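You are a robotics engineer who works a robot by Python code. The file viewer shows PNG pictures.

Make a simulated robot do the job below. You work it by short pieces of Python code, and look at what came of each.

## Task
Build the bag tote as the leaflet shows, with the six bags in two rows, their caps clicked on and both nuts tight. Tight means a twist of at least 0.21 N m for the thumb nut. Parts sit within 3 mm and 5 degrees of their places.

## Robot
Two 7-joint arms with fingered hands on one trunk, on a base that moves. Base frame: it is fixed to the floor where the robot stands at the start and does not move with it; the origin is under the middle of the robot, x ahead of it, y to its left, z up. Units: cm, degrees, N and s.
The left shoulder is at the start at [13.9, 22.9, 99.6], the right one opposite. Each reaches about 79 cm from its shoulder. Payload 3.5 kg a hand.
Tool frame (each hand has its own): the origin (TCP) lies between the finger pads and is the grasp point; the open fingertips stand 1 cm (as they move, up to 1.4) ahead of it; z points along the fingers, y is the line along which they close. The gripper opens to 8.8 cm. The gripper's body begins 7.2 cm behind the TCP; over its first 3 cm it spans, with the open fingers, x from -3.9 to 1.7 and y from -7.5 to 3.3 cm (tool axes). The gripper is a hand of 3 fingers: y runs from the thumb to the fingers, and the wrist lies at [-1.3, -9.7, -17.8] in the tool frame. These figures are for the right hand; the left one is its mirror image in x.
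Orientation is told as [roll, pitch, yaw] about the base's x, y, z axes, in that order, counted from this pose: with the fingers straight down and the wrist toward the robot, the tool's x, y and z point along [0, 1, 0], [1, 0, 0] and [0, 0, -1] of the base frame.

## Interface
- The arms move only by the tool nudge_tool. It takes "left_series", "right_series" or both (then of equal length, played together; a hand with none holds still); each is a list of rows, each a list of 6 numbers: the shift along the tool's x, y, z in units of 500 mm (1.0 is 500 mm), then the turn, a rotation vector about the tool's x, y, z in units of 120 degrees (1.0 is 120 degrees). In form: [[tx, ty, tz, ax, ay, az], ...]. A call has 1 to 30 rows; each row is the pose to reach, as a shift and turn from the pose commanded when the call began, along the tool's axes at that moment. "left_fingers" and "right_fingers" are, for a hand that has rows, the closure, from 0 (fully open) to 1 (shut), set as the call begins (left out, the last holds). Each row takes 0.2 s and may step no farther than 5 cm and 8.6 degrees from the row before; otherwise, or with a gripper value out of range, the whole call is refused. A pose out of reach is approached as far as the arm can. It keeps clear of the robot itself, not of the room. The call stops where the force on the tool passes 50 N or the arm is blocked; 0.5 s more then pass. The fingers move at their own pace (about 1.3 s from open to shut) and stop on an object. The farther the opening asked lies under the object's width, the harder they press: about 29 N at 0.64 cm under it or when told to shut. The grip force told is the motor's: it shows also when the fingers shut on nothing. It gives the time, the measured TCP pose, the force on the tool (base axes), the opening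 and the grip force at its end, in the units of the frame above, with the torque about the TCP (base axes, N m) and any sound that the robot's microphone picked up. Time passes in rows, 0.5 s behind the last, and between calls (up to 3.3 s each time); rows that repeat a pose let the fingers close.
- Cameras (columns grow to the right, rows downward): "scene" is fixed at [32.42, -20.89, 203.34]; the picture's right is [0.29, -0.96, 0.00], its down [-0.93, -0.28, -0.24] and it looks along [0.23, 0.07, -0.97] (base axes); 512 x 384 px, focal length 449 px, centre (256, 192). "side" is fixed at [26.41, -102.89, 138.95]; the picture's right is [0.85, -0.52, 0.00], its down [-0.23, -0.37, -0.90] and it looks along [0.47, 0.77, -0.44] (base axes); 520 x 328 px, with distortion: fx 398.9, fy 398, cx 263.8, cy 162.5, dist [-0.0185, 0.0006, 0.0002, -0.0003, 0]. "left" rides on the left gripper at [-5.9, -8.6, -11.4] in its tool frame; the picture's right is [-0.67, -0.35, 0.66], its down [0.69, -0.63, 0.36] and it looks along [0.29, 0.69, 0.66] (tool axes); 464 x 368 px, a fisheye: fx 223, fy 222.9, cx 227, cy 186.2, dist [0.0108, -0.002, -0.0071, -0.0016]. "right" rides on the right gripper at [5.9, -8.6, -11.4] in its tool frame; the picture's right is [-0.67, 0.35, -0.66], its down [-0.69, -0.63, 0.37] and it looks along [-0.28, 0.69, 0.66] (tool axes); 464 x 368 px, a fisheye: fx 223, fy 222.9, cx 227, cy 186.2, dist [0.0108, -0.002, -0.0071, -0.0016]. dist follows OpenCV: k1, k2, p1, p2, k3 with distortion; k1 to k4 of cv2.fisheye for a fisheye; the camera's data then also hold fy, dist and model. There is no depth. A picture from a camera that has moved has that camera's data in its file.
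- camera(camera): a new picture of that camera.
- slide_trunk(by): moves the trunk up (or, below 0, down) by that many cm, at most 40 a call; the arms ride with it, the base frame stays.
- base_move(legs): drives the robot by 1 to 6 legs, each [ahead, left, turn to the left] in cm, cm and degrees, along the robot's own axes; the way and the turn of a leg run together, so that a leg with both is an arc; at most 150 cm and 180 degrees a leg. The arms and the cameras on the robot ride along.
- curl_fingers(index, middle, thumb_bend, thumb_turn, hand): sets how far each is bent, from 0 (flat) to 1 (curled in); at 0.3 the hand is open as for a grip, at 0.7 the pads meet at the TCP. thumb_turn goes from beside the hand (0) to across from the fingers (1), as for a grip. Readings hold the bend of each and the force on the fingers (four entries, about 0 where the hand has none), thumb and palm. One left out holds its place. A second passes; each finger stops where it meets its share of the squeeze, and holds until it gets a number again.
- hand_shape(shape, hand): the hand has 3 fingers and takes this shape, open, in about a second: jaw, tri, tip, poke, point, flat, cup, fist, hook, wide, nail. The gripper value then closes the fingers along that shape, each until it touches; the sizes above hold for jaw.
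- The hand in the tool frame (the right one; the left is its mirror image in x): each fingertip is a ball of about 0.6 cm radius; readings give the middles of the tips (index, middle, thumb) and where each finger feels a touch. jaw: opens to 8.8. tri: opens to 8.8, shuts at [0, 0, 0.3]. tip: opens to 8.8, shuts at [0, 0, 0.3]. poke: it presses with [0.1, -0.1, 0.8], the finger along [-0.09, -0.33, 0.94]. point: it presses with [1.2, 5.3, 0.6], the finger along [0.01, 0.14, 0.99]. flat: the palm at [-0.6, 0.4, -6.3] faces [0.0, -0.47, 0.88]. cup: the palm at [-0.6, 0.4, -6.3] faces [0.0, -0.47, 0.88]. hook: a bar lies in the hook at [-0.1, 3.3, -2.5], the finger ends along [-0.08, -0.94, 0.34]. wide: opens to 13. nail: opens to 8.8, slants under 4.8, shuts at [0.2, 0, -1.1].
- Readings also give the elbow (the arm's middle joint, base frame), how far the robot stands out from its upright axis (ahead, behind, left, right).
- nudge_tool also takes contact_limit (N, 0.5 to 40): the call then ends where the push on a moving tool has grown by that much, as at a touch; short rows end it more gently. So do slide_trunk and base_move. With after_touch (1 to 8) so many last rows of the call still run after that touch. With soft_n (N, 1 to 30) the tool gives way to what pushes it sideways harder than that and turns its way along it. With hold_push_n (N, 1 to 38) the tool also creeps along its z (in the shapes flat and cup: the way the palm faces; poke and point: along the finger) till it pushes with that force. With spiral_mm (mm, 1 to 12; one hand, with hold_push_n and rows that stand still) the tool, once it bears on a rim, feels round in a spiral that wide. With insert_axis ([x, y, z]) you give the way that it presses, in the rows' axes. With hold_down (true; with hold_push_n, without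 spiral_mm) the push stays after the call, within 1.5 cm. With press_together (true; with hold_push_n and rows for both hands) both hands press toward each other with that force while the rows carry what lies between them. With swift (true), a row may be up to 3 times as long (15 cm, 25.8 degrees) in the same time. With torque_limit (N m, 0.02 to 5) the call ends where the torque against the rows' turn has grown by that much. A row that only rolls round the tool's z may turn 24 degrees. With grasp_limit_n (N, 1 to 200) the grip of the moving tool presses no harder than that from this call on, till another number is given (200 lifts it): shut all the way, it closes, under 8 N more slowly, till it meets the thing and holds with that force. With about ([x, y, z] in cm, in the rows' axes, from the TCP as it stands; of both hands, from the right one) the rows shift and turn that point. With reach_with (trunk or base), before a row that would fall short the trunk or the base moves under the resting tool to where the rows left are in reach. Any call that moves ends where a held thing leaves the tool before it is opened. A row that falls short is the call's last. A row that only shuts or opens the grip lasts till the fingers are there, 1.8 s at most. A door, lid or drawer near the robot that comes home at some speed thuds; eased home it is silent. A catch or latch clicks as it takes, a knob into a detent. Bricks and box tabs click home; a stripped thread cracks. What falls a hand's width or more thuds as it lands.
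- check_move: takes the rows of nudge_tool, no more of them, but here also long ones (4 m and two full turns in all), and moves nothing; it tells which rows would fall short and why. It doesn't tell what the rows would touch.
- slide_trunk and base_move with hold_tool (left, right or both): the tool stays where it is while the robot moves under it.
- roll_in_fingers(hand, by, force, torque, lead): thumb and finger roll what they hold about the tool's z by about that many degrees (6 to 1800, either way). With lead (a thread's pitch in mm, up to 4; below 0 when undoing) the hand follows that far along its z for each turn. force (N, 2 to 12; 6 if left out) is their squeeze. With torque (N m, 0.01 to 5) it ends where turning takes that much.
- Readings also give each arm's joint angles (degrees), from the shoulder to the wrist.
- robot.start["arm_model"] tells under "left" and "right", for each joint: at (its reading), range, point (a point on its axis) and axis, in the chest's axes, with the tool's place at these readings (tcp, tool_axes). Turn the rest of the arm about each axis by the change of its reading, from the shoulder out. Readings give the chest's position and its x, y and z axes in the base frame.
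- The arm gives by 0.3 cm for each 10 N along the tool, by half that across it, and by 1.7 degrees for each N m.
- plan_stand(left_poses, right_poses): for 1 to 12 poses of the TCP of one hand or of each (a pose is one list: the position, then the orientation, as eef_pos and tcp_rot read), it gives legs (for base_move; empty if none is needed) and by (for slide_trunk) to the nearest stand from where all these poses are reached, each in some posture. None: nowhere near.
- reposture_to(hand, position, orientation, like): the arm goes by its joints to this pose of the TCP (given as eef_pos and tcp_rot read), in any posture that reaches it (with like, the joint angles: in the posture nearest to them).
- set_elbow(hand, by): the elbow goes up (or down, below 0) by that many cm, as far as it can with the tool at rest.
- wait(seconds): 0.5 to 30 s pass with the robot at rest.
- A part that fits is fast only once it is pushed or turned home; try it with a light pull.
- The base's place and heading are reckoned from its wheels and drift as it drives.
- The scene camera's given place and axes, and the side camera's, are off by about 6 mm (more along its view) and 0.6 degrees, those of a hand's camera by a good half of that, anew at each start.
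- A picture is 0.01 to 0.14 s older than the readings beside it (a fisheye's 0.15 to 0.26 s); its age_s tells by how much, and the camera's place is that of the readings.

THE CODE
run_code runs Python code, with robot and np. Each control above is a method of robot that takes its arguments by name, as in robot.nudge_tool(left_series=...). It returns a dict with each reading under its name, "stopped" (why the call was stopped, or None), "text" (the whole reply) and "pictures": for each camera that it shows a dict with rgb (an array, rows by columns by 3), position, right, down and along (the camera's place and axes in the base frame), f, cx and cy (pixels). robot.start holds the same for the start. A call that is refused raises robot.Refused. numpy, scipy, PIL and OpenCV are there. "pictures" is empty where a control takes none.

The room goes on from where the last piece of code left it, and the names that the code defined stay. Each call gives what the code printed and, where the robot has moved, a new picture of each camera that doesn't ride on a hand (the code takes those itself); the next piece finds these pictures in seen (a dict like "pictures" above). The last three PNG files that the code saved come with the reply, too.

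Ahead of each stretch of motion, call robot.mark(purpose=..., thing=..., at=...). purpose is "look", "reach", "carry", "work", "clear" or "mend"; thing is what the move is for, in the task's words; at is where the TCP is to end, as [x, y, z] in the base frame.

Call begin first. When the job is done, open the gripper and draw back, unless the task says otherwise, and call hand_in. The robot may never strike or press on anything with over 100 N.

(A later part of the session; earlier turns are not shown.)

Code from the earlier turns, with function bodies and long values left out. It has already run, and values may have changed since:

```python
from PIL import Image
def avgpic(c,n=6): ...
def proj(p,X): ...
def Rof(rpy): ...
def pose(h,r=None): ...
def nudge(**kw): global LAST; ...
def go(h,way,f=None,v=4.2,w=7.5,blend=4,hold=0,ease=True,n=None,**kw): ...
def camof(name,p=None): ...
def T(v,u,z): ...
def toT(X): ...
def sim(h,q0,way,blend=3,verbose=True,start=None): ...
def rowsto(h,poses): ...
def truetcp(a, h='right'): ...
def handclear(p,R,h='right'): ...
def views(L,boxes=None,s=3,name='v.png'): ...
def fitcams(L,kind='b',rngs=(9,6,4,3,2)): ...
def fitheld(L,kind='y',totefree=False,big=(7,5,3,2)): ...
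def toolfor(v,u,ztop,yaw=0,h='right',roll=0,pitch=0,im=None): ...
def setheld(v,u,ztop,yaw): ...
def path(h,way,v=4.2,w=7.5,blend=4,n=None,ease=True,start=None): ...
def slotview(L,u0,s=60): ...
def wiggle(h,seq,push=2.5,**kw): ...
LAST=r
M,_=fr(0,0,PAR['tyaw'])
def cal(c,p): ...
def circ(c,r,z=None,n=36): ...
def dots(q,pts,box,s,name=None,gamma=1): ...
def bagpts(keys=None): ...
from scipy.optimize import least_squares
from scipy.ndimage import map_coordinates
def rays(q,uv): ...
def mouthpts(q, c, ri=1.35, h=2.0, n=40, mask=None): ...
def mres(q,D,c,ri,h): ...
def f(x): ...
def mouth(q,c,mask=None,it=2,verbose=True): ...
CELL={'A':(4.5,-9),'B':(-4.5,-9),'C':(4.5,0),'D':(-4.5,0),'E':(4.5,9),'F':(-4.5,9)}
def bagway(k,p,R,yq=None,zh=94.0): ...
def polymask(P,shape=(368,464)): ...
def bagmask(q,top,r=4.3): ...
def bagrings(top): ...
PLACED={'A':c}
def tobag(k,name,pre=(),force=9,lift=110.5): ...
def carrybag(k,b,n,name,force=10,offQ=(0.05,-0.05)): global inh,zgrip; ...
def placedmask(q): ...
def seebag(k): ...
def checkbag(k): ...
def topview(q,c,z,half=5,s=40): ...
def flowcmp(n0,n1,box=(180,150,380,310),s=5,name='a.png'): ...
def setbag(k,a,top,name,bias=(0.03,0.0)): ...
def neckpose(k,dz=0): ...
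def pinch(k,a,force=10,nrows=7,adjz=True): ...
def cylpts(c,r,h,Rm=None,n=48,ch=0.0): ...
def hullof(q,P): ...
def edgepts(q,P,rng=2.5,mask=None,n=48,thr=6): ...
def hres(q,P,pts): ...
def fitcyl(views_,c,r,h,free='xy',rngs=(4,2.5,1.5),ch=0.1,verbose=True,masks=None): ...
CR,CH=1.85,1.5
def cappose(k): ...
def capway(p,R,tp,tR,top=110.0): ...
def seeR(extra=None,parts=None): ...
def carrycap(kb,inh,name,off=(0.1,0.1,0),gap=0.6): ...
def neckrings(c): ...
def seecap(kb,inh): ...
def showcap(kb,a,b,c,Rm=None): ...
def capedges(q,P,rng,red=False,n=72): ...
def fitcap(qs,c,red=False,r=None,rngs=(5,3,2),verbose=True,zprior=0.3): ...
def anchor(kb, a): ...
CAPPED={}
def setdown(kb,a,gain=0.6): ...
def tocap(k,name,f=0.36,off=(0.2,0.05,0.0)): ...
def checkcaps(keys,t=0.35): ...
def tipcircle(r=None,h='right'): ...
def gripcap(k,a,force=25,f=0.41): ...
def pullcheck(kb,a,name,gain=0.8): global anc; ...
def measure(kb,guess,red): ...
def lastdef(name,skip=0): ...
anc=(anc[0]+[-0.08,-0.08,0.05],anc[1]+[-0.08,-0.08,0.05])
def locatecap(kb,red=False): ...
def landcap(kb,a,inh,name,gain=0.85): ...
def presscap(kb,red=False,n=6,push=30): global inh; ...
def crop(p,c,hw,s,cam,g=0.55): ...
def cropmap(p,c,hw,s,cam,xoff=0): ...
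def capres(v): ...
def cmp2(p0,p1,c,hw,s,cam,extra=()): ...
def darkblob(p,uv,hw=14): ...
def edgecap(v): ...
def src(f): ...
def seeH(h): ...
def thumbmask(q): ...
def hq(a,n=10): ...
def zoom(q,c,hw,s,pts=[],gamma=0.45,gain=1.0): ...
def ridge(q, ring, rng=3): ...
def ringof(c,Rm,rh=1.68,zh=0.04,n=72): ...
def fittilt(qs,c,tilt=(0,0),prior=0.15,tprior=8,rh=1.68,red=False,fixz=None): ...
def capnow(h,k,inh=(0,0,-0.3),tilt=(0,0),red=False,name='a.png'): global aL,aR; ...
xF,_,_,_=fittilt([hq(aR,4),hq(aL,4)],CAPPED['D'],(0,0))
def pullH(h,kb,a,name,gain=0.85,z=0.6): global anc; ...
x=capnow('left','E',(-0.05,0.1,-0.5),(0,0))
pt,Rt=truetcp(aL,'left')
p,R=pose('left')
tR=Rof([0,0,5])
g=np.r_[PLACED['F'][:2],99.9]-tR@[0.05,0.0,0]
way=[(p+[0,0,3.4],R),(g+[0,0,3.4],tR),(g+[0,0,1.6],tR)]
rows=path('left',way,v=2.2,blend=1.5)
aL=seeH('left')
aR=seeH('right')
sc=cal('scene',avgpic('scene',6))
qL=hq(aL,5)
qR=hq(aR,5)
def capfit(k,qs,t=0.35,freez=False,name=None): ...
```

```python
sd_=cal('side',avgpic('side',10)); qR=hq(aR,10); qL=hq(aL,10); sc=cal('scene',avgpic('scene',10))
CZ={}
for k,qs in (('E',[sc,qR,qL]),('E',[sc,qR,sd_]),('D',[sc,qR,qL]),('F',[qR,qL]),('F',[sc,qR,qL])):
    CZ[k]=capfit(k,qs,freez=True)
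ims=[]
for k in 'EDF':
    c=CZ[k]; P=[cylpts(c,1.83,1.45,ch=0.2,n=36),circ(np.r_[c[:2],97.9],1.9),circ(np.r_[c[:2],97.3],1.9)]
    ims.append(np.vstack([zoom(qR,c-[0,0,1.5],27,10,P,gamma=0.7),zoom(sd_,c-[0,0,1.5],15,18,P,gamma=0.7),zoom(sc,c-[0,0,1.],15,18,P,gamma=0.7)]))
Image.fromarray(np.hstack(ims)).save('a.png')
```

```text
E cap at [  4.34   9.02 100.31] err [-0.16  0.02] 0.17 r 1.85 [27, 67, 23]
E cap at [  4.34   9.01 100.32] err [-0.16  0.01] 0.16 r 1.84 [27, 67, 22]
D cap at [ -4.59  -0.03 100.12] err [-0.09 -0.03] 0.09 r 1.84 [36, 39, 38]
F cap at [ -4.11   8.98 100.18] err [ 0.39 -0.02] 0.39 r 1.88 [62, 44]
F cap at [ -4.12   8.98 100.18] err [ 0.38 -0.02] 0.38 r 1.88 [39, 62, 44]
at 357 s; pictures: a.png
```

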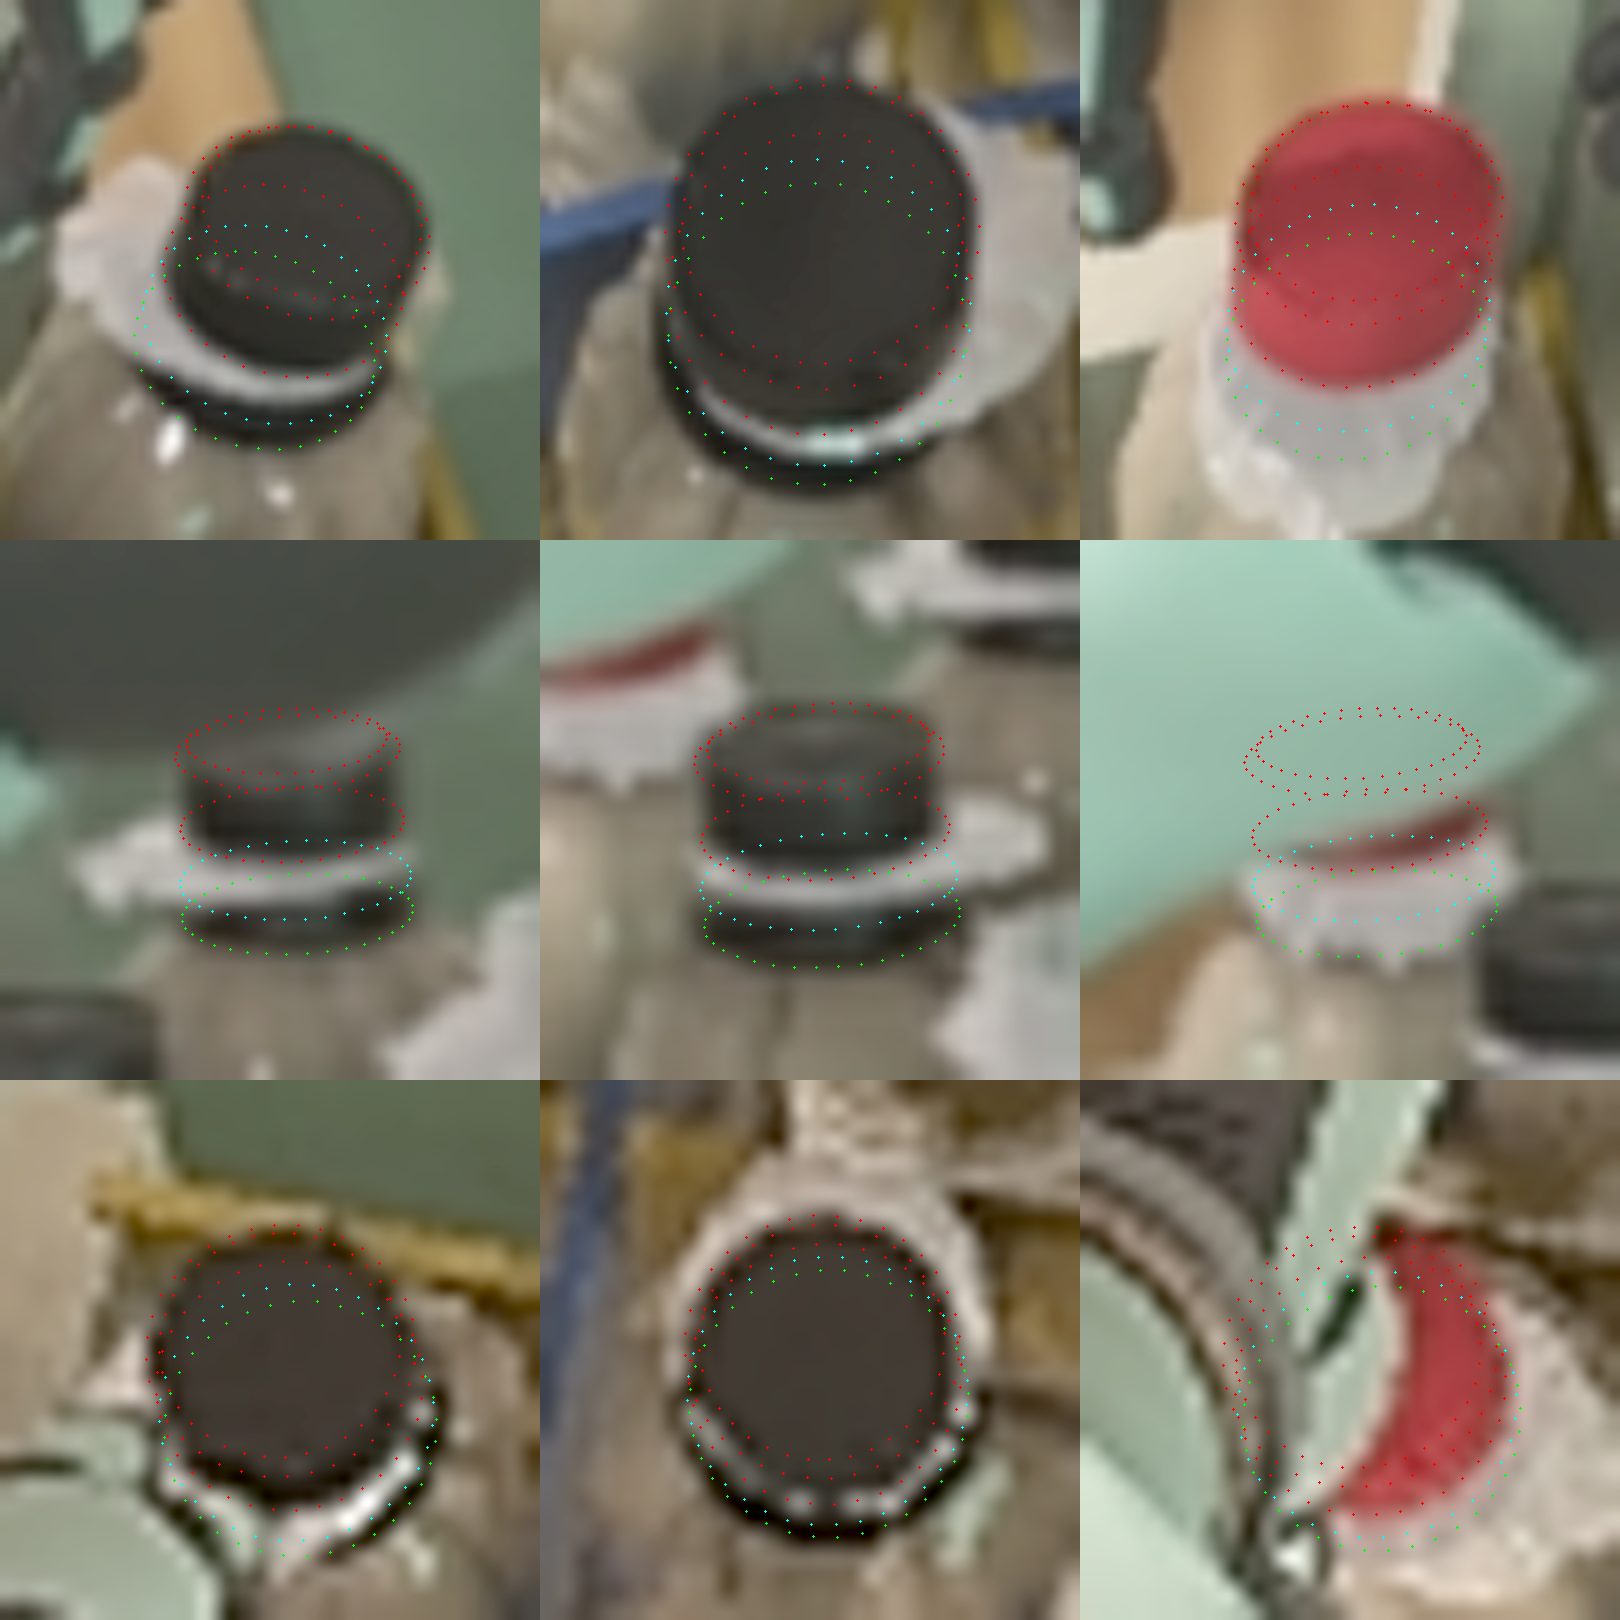

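```python
PLACED['F']=np.r_[CZ['F'][:2],99.84]; PLACED['E']=np.r_[CZ['E'][:2],99.84]; PLACED['D']=np.r_[CZ['D'][:2],99.84]
p,R=pose('left'); pt,Rt=truetcp(aL,'left'); print(Rt.T@(CZ['F']-pt))
g=np.r_[PLACED['F'][:2],99.9]-Rt@[0.0,0.0,0]; tp=p+(g-pt)*[0.8,0.8,1]
robot.mark(purpose='reach',thing='front left bag, to centre it',at=list(g))
r=go('left',[(tp,R)],v=1.0)
aL=seeH('left'); pt,Rt=truetcp(aL,'left'); print('before closing',Rt.T@(CZ['F']-pt))
r=nudge(left_series=[[0.0]*6],left_fingers=1.0,grasp_limit_n=12); print(r['left_fingertips'],r.get('left_touch'),tipcircle(h='left'))
x=capnow('left','F',(0,0,-0.3),(0,0),red=True)
```

```text
[0.18 0.27 1.2 ]
t=358.0 stopped=None
 left: pos [62.49, 0.46, 99.99] rot [0.0, 0.2, 5.1] F [-0.1, -0.1, -0.1] T [-0.01, 0.01, 0.04] w 5.34 grip 0.1 ff [0.0, 0.0, 0.1, 0.1, 0.1, 0.1] q [116.9, 67.9, -86.3, 130.6, 101.3, -96.9, 126.2]
  >> left joints allow a turn about the tool's z of: [130.0, -80.0]
{'l353': (197, 0.21)}
l353 [ 0.05  0.04 -0.05 -0.01 -0.02 -0.05]
before closing [-0.04 -0.05 -0.2 ]
t=359.5 stopped=None
 left: pos [62.52, 0.46, 100.01] rot [0.0, 0.2, 5.1] F [0.6, 0.7, 0.4] T [0.02, -0.01, -0.01] w 3.32 grip 10.6 ff [0.1, 1.0, 0.0, 0.0, 0.5, 0.0] q [117.0, 67.9, -86.2, 130.6, 101.3, -96.9, 126.1]
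  >> left joints allow a turn about the tool's z of: [130.0, -80.0]
[[-0.5, 2.17, 0.33], [0.89, 1.76, 0.39], [-0.03, -2.79, 0.23]] [None, [0.76, 1.21, 0.39], [0.09, -2.28, 0.28]] [-0.48 -0.33  2.5 ]
{'l354': (208, 0.26)}
l354 [ 0.1  -0.    0.01 -0.02 -0.01 -0.05]
{'r355': (355, 0.14)}
r355 [-0.08 -0.04  0.02  0.08  0.02  0.04]
n [22, 43] [1, 0] res 0.1
tcp [ 0.12 -0.01  0.1 ] [-0.03  0.19  5.15] top [-0.12 -0.09  0.44] bottom [-0.03 -0.06 -1.06] tilt about v,u [ 0.89 -3.44] in tool [-0.07 -0.24 -0.33]
at 359 s; pictures: scene, side, a.png
```

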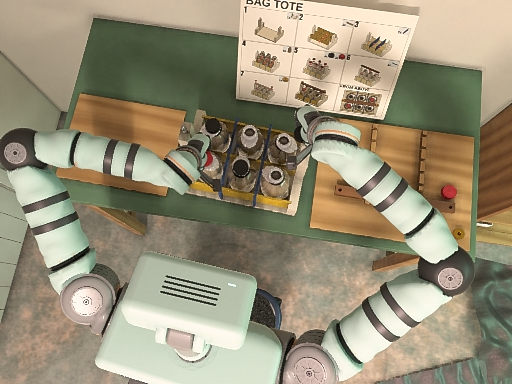

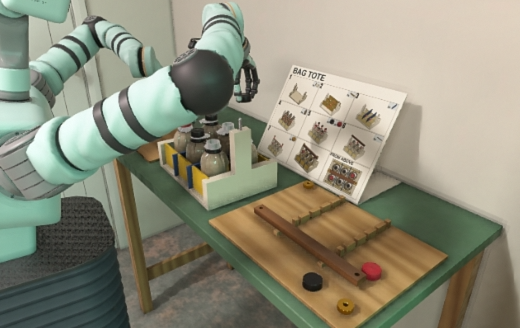

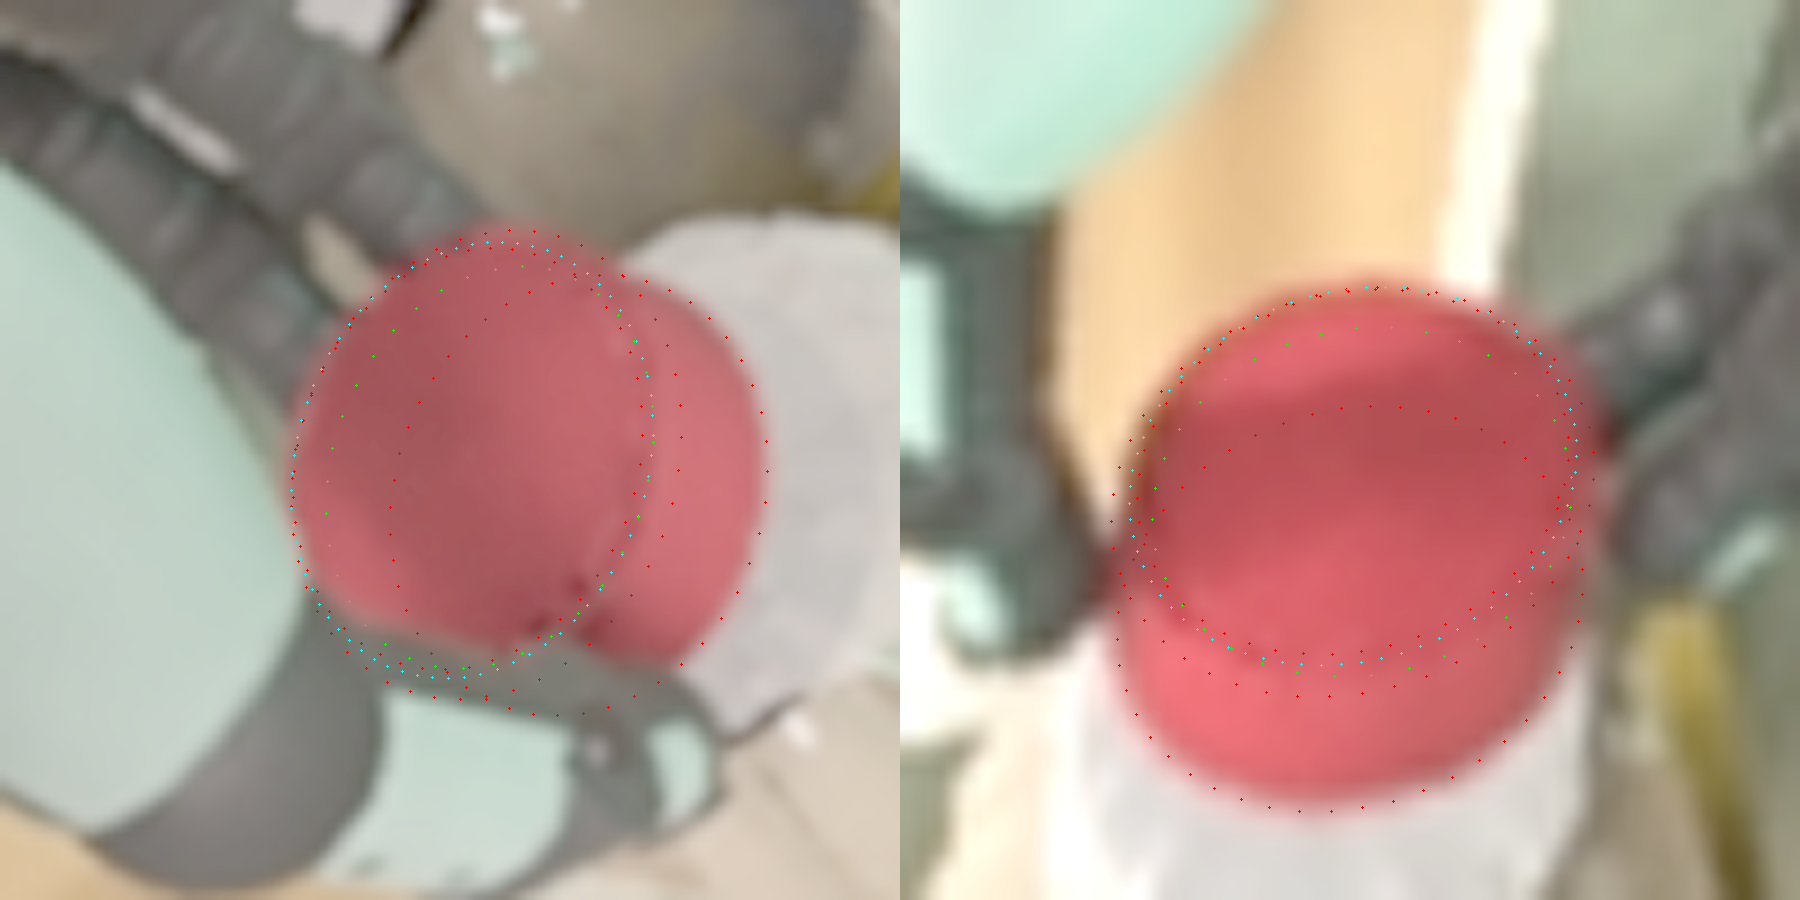

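```python
p,R=pose('left'); d=M@np.array([-0.28,0.02,0]); z=0.45
robot.mark(purpose='carry',thing='front left bag',at=list(p+d))
r=nudge(left_series=rowsto('left',[(p,R),(p+[0,0,z*0.5],R),(p+[0,0,z],R),(p+[0,0,z]+d*0.5,R),(p+[0,0,z]+d,R),(p+[0,0,z]+d,R)]))
print(r['left_fingertips'],r.get('left_touch'),tipcircle(h='left'),tipcircle())
aL=seeH('left'); aR=seeH('right'); qL=hq(aL,4); qR=hq(aR,4); sc=cal('scene',avgpic('scene',5))
old=PLACED['F'].copy(); PLACED['F']=old+d; c=capfit('F',[sc,qR,qL],t=0.6,freez=True); pt,Rt=truetcp(aL,'left'); print('tcp',toT(pt))
P=[cylpts(c,1.83,1.45,ch=0.2,n=36)]
Image.fromarray(np.hstack([zoom(qL,c-[0,0,4],90,5,P,gamma=0.8),zoom(qR,c-[0,0,5],50,9,P,gamma=0.8)])).save('a.png')
```

```text
t=360.9 stopped=None
 left: pos [62.33, 0.52, 100.22] rot [0.0, 0.2, 5.1] F [-0.6, 0.6, -2.3] T [0.02, 0.01, -0.02] w 2.96 grip 12.2 ff [6.7, 4.0, 0.0, 0.0, 10.7, 0.0] q [117.5, 68.2, -86.1, 131.0, 102.0, -97.2, 126.3]
  >> left joints allow a turn about the tool's z of: [130.0, -80.0]
[[-0.44, 1.88, 0.36], [1.05, 1.63, 0.29], [0.0, -2.52, 0.19]] [[-0.49, 1.43, 0.3], [0.92, 1.11, 0.28], [0.15, -2.21, 0.18]] [-0.04 -0.3   2.22] [ 0.19 -0.09  2.22]
{'l356': (203, 0.25)}
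l356 [ 0.05  0.04  0.    0.01 -0.07  0.  ]
{'r357': (355, 0.15)}
r357 [-0.09 -0.04 -0.01  0.09  0.03  0.04]
F cap at [ -4.39   9.06 100.45] err [0.11 0.06] 0.13 r 1.87 [33, 44, 29]
tcp [ -4.18   9.11 100.18]
at 361 s; pictures: scene, side, a.png
```

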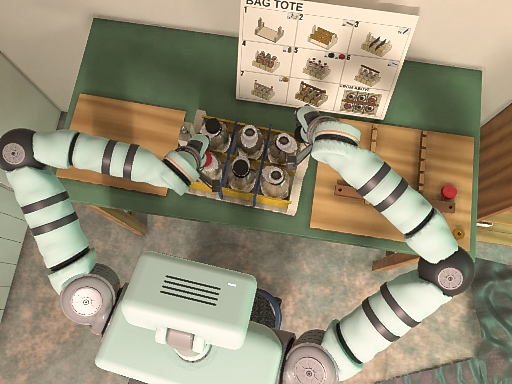

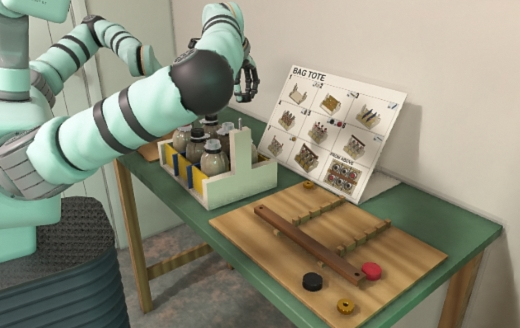

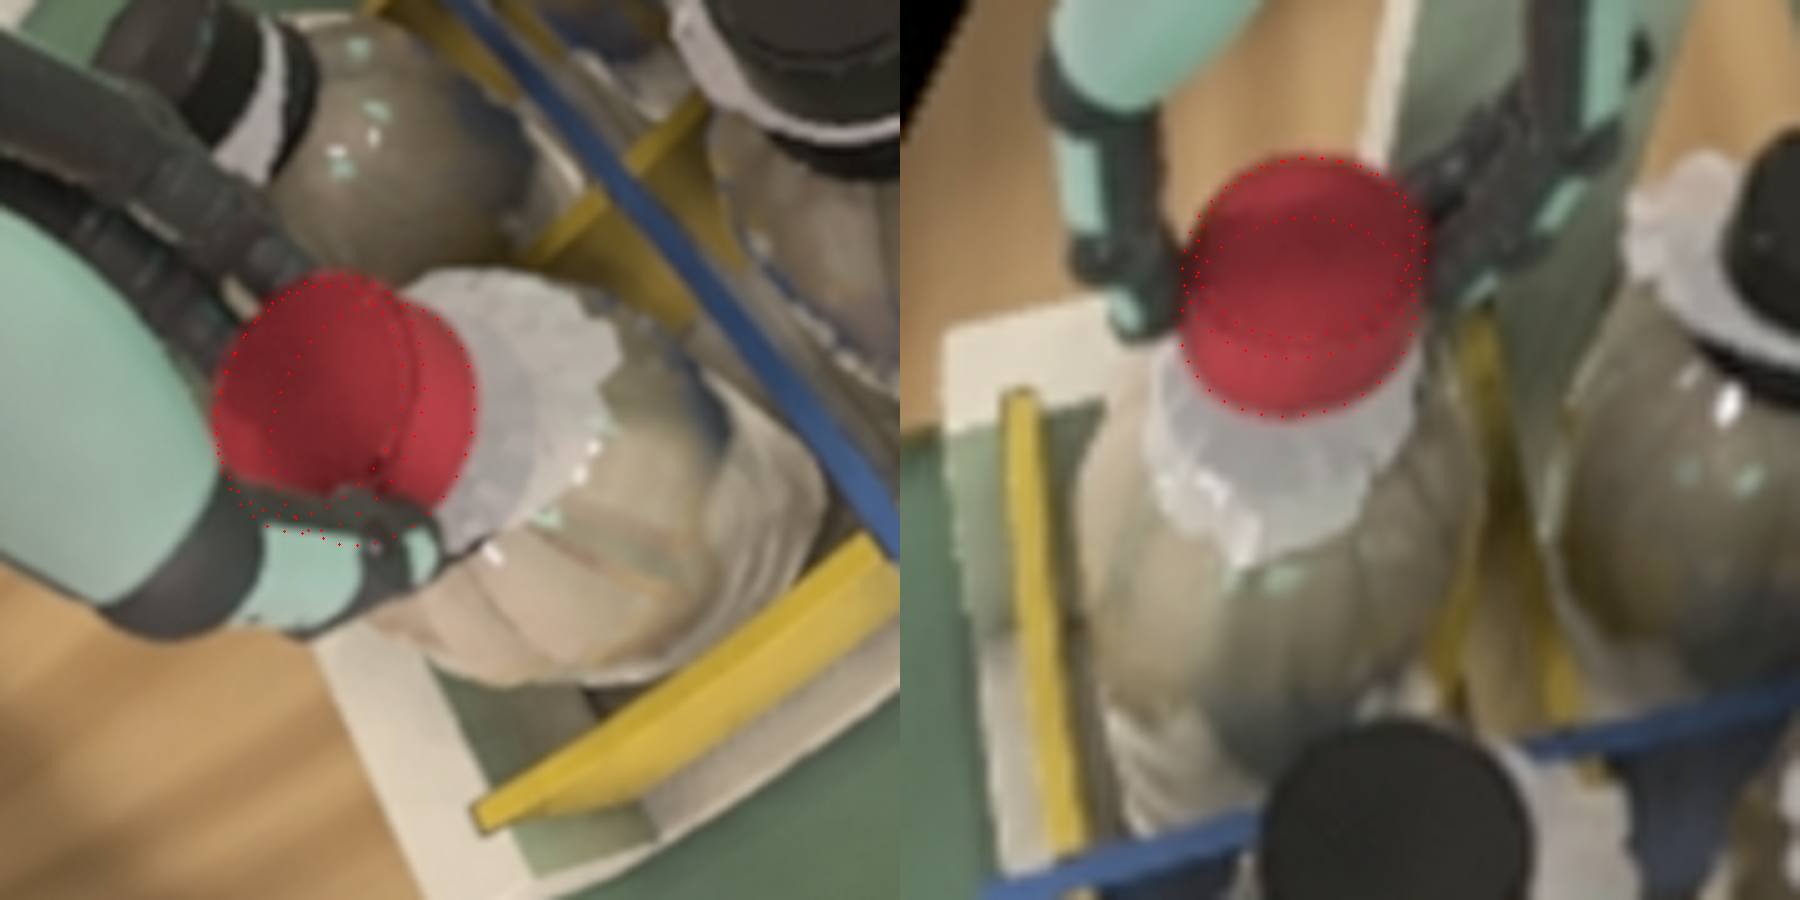

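```python
def patchflow(q0,q1,X,hw=6):
    u,v=proj(q0,X)[0]; g0=q0['rgb'].astype(np.float32).mean(2); g1=q1['rgb'].astype(np.float32).mean(2)
    yy,xx=np.mgrid[-hw:hw+1,-hw:hw+1]; A=map_coordinates(g0,[yy+v,xx+u],order=3); u1,v1=proj(q1,X)[0]
    f=lambda s:(lambda B:((B-B.mean())/B.std()-(A-A.mean())/A.std()).ravel())(map_coordinates(g1,[yy+v1+s[1],xx+u1+s[0]],order=1))
    best=min(((np.sum(f(np.array([a,b],float))**2),a,b) for a in range(-5,6) for b in range(-5,6)))
    s=least_squares(f,[best[1]+.01,best[2]+.01],diff_step=1e-2); return s.x
def sidebyside(q0,q1,X,hw,s,pts,name):
    Image.fromarray(np.hstack([zoom(q,X,hw,s,pts,gamma=0.8) for q in (q0,q1)])).save(name)
c0=CZ['F']; 
rings=[circ(np.r_[c0[:2],z],r_) for z,r_ in ((93.5,3.45),(90,3.6),(87,3.5))]
sidebyside(camof('r352'),qR,np.r_[c0[:2],92],40,11,rings,'a.png')
sidebyside(camof('l353'),qL,np.r_[c0[:2],92],60,7,rings,'b.png')
```

```text
at 361 s; pictures: a.png, b.png
```

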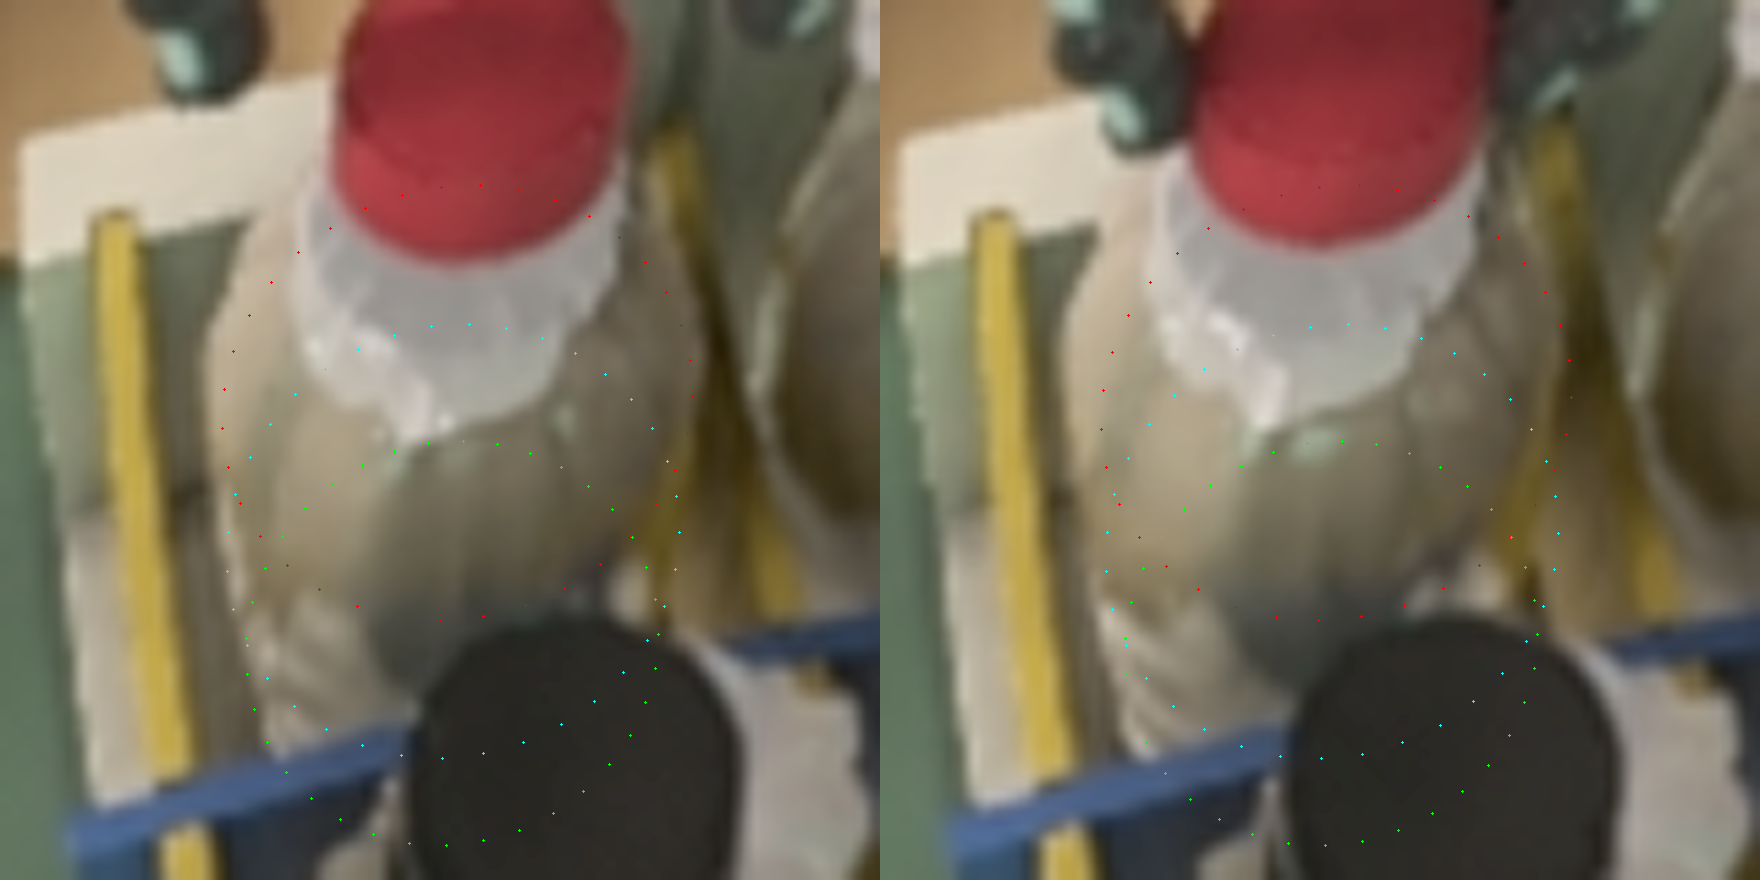

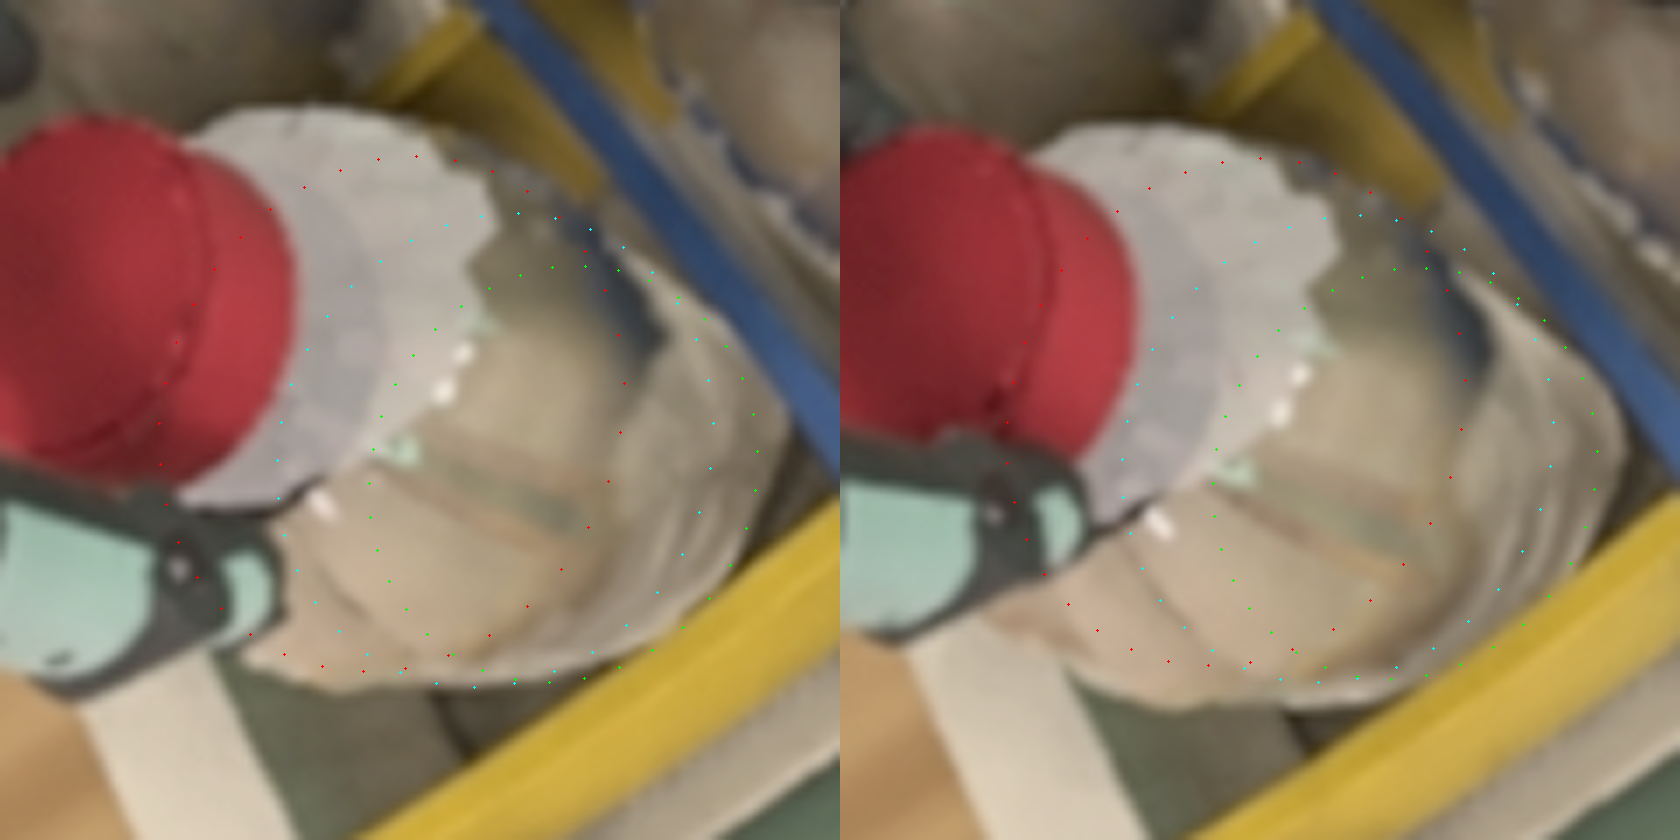

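```python
p,R=pose('left')
r=nudge(left_series=rowsto('left',[(p-[0,0,x],R) for x in np.arange(0.12,1.0,0.12)]),contact_limit=5)
PLACED['F']=T(-4.45,9.05,99.84)
p,R=pose('left')
robot.mark(purpose='clear',thing='front left bag',at=list(p+[0,0,3]))
r=nudge(left_series=rowsto('left',[(p,R),(p,R),(p+[0,0,0.8],R),(p+[0,0,2.0],R),(p+[0,0,3.0],R)]),left_fingers=0.42,grasp_limit_n=200)
tR=Rof([0,0,8]); g=np.r_[PLACED['E'][:2],101.9]-tR@[0.1,0.0,0]
robot.mark(purpose='reach',thing='black cap on the back left bag',at=list(g-[0,0,0.7]))
p,R=pose('left')
r=go('left',[(np.r_[g[:2],103.2],tR),(g,tR)],f=0.9,v=2.0,blend=1.5,hold=1)
print(r['left_fingertips'],tipcircle())
aL=seeH('left'); aR=seeH('right'); qL=hq(aL,4); qR=hq(aR,4); sc=cal('scene',avgpic('scene',5))
c=capfit('F',[sc,qR,qL],freez=True); CZ['F']=c; PLACED['F']=np.r_[c[:2],99.84]
pt,Rt=truetcp(aL,'left'); tp_=pt+np.array(r['left_fingertips'])@Rt.T; print('tips rel cap',tp_-CZ['E'],(tp_-CZ['E']).mean(0))
P=[cylpts(CZ['E'],1.83,1.45,ch=0.2,n=36),tp_]
Image.fromarray(np.hstack([zoom(qL,CZ['E'],60,7,P,gamma=0.7),zoom(qR,CZ['E'],30,14,P,gamma=0.7)])).save('a.png')
```

```text
t=363.2 stopped=stopped in row 7 (left hand): the force on the tool changed by as much as was asked; the commanded pose now lies on the row's line, as far along as the tool got
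 left: pos [62.13, 0.65, 99.94] rot [0.0, 0.2, 5.1] F [-0.3, 0.8, 1.5] T [0.0, 0.03, -0.05] w 2.91 grip 12.0 ff [6.7, 4.8, 0.0, 0.0, 11.7, 0.1] q [117.0, 68.2, -86.3, 131.1, 101.4, -97.0, 126.4]
  >> left joints allow a turn about the tool's z of: [130.0, -80.0] | stopped in row 7 (left hand): the force on the tool changed by as much as was asked; the commanded pose now lies on the row's line, as far along as the tool got
t=365.4 stopped=None
 left: pos [62.21, 0.37, 102.95] rot [0.0, 0.2, 5.0] F [-0.3, 0.0, -0.2] T [0.01, -0.01, -0.03] w 5.08 grip 0.1 ff [0.1, 0.1, 0.0, 0.0, 0.0, 0.0] q [120.8, 69.1, -84.8, 129.3, 107.2, -98.4, 124.1]
  >> left joints allow a turn about the tool's z of: [130.0, -80.0]
t=367.4 stopped=None
 left: pos [70.83, 1.15, 101.85] rot [0.4, -0.1, 7.6] F [0.1, 0.5, -0.2] T [0.01, -0.03, 0.02] w 0.93 grip 0.0 ff [0.0, 0.0, 0.0, 0.0, 0.1, 0.0] q [114.7, 63.0, -84.6, 111.2, 101.0, -94.6, 112.7]
  >> left joints allow a turn about the tool's z of: [130.0, -80.0]
[[-0.51, 0.9, 0.36], [0.94, 0.97, 0.34], [0.06, -1.09, 0.23]] [ 0.19 -0.08  2.22]
{'l358': (212, 0.2)}
l358 [ 0.08  0.08 -0.03 -0.02 -0.09 -0.04]
{'r359': (371, 0.15)}
r359 [-0.08 -0.05 -0.02  0.1   0.03  0.05]
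F cap at [ -4.49   9.25 100.31] err [0.01 0.25] 0.25 r 1.85 [54, 63, 49]
tips rel cap [[ 0.89 -0.2   1.13]
 [ 0.76  1.25  1.16]
 [-1.16  0.1   1.25]] [0.16 0.38 1.18]
at 367 s; pictures: scene, side, a.png
```

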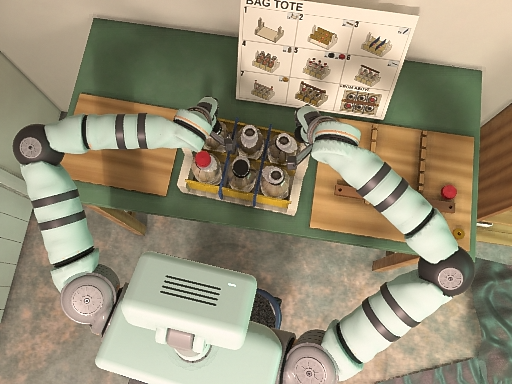

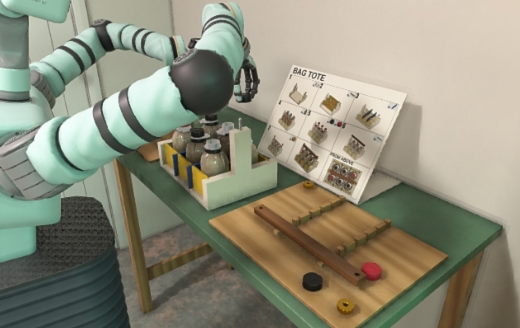

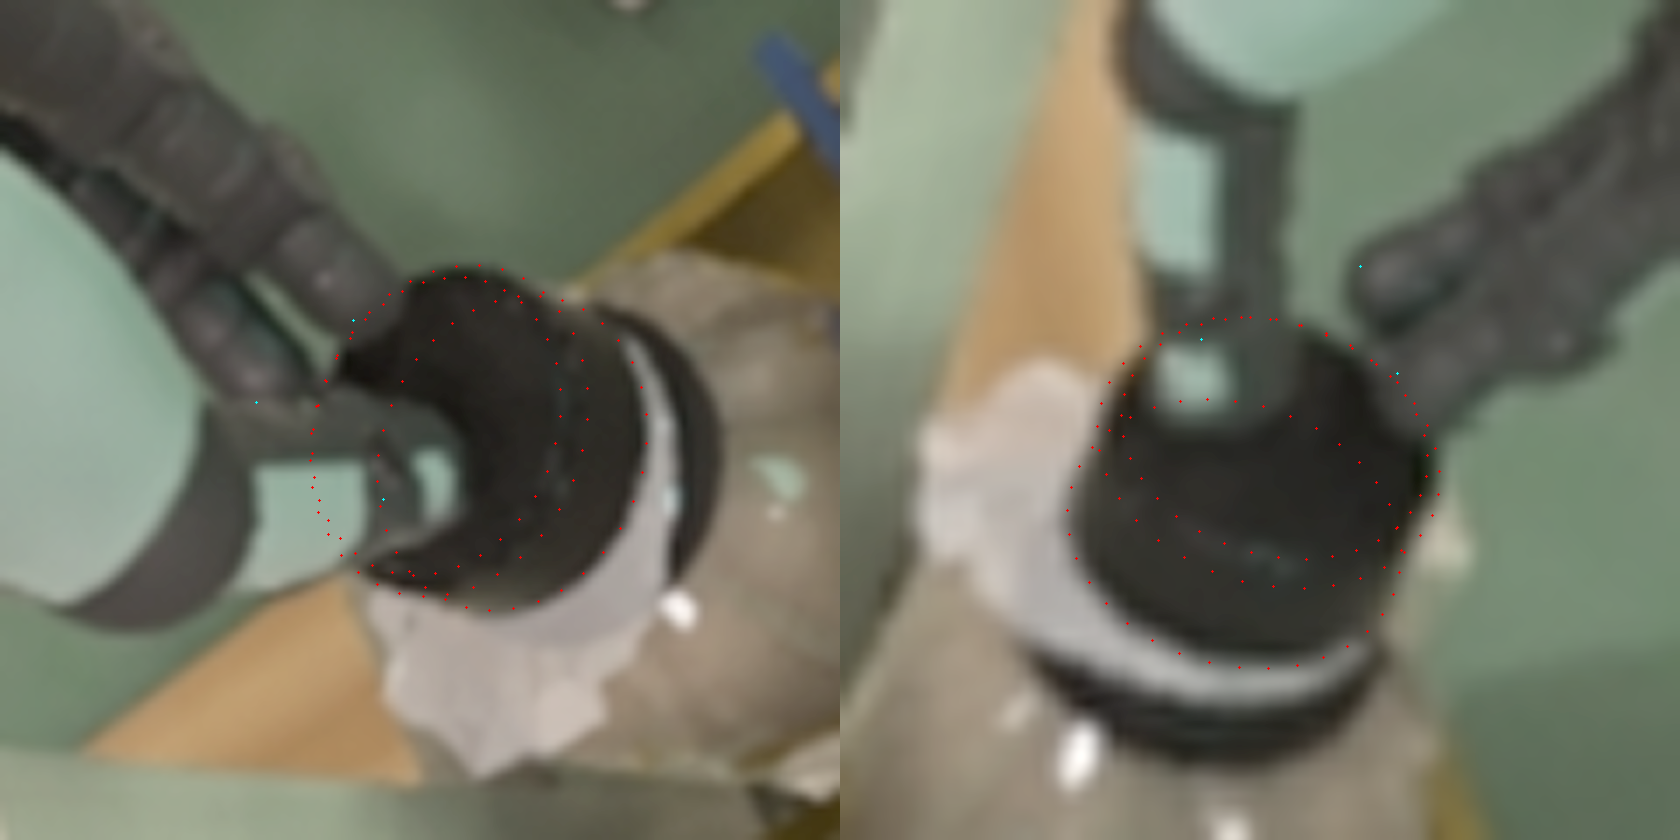

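```python
p,R=pose('left'); d=np.array([0.08,-0.22,0])
robot.mark(purpose='work',thing='black cap on the back left bag',at=list(p+d-[0,0,1.0]))
r=nudge(left_series=rowsto('left',[(p+d-[0,0,x],R) for x in [0.25,0.5]+list(np.arange(0.7,2.3,0.16))]),contact_limit=20)
print(r['left_fingertips'],r.get('left_touch'))
aL=seeH('left'); aR=seeH('right'); qL=hq(aL,4); qR=hq(aR,4); sd_=cal('side',avgpic('side',6))
c=capfit('E',[qR,qL,sd_],freez=True,t=0.45)
pt,Rt=truetcp(aL,'left'); tp_=pt+np.array(r['left_fingertips'])@Rt.T; print('tips rel cap',tp_-CZ['E'])
P=[cylpts(CZ['E'],1.83,1.45,ch=0.2,n=36),tp_]
Image.fromarray(np.hstack([zoom(qL,CZ['E'],60,7,P,gamma=0.7),zoom(qR,CZ['E'],30,14,P,gamma=0.7)])).save('a.png')
```

```text
t=369.7 stopped=stopped in row 9 (left hand): the force on the tool changed by as much as was asked; the commanded pose now lies on the row's line, as far along as the tool got
 left: pos [70.96, 0.71, 101.4] rot [0.4, 0.0, 7.6] F [1.1, -0.6, 3.9] T [0.0, 0.04, -0.01] w 0.77 grip 0.0 ff [0.0, 0.0, 0.1, 0.0, 3.6, 0.1] q [114.2, 62.5, -84.7, 111.0, 100.4, -94.3, 112.9]
  >> left joints allow a turn about the tool's z of: [130.0, -80.0] | stopped in row 9 (left hand): the force on the tool changed by as much as was asked; the commanded pose now lies on the row's line, as far along as the tool got
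[[-0.6, 1.19, 0.29], [0.94, 0.97, 0.34], [-0.01, -1.15, 0.31]] [None, None, [-0.3, -1.39, 1.02]]
{'l360': (207, 0.2)}
l360 [ 0.06  0.06  0.   -0.1  -0.04 -0.07]
{'r361': (356, 0.13)}
r361 [-0.04 -0.03  0.15  0.06 -0.03  0.07]
E cap at [  4.32   9.02 100.29] err [-0.18  0.02] 0.18 r 1.83 [49, 37, 23]
tips rel cap [[ 1.34 -0.68  0.72]
 [ 0.91  0.82  0.68]
 [-1.06 -0.41  0.71]]
at 370 s; pictures: scene, side, a.png
```

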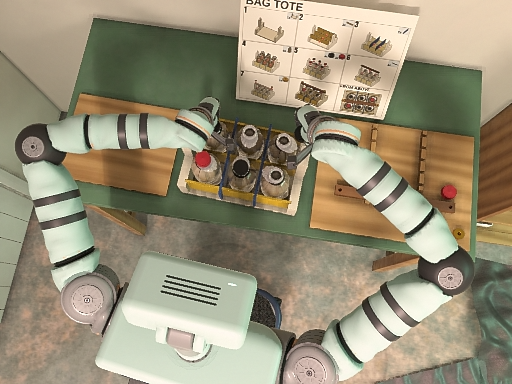

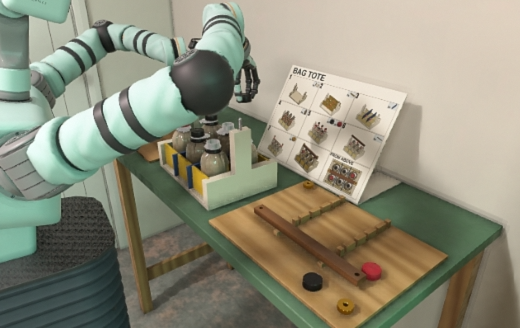

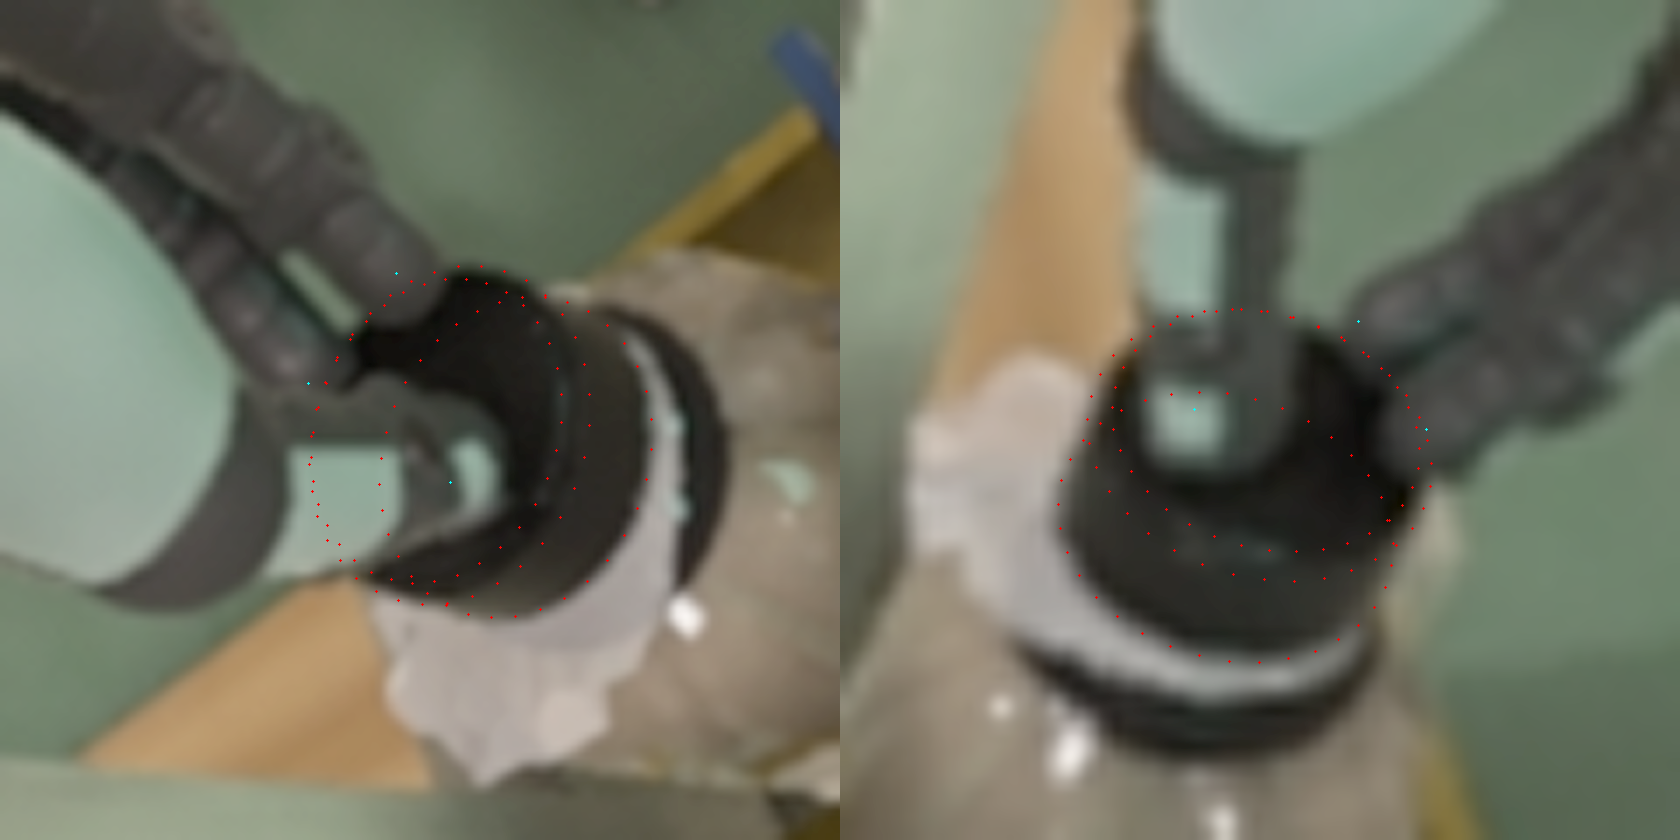

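```python
sc=cal('scene',avgpic('scene',10)); qL=hq(aL,6); qR=hq(aR,6)
for t in (0.33,0.47):
    for nm,qs in (('scene',[sc]),('right',[qR]),('left',[qL]),('side',[sd_])):
        print(t,nm,end=' '); capfit('F',qs,t=t)
c=capfit('F',[sc,qR,qL],freez=True); capfit('D',[sc,qR,qL],freez=True)
P=[cylpts(c,1.83,1.45,ch=0.2,n=36),circ(T(-4.5,9,92.7),3.6)]
Image.fromarray(np.hstack([zoom(qL,c-[0,0,3],70,5,P,gamma=0.8),zoom(sc,c-[0,0,3],25,14,P,gamma=0.8)])).save('a.png')
```

```text
0.33 scene F cap at [ -4.51   9.34 100.17] err [-0.01  0.34] 0.34 r 1.81 [55]
0.33 right F cap at [ -4.46   9.37 100.17] err [0.04 0.37] 0.37 r 1.87 [61]
0.33 left F cap at [ -4.49   9.33 100.17] err [0.01 0.33] 0.33 r 1.89 [43]
0.33 side F cap at [ -4.49   9.25 100.17] err [0.01 0.25] 0.25 r 1.8 [0]
0.47 scene F cap at [ -4.56   9.32 100.31] err [-0.06  0.32] 0.32 r 1.8 [54]
0.47 right F cap at [ -4.48   9.25 100.31] err [0.02 0.25] 0.25 r 1.85 [62]
0.47 left F cap at [ -4.48   9.25 100.31] err [0.02 0.25] 0.25 r 1.86 [43]
0.47 side F cap at [ -4.49   9.25 100.31] err [0.01 0.25] 0.25 r 1.8 [0]
F cap at [ -4.48   9.26 100.3 ] err [0.02 0.26] 0.26 r 1.86 [55, 61, 43]
D cap at [ -4.58  -0.01 100.08] err [-0.08 -0.01] 0.08 r 1.84 [38, 41, 33]
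at 370 s; pictures: a.png
```

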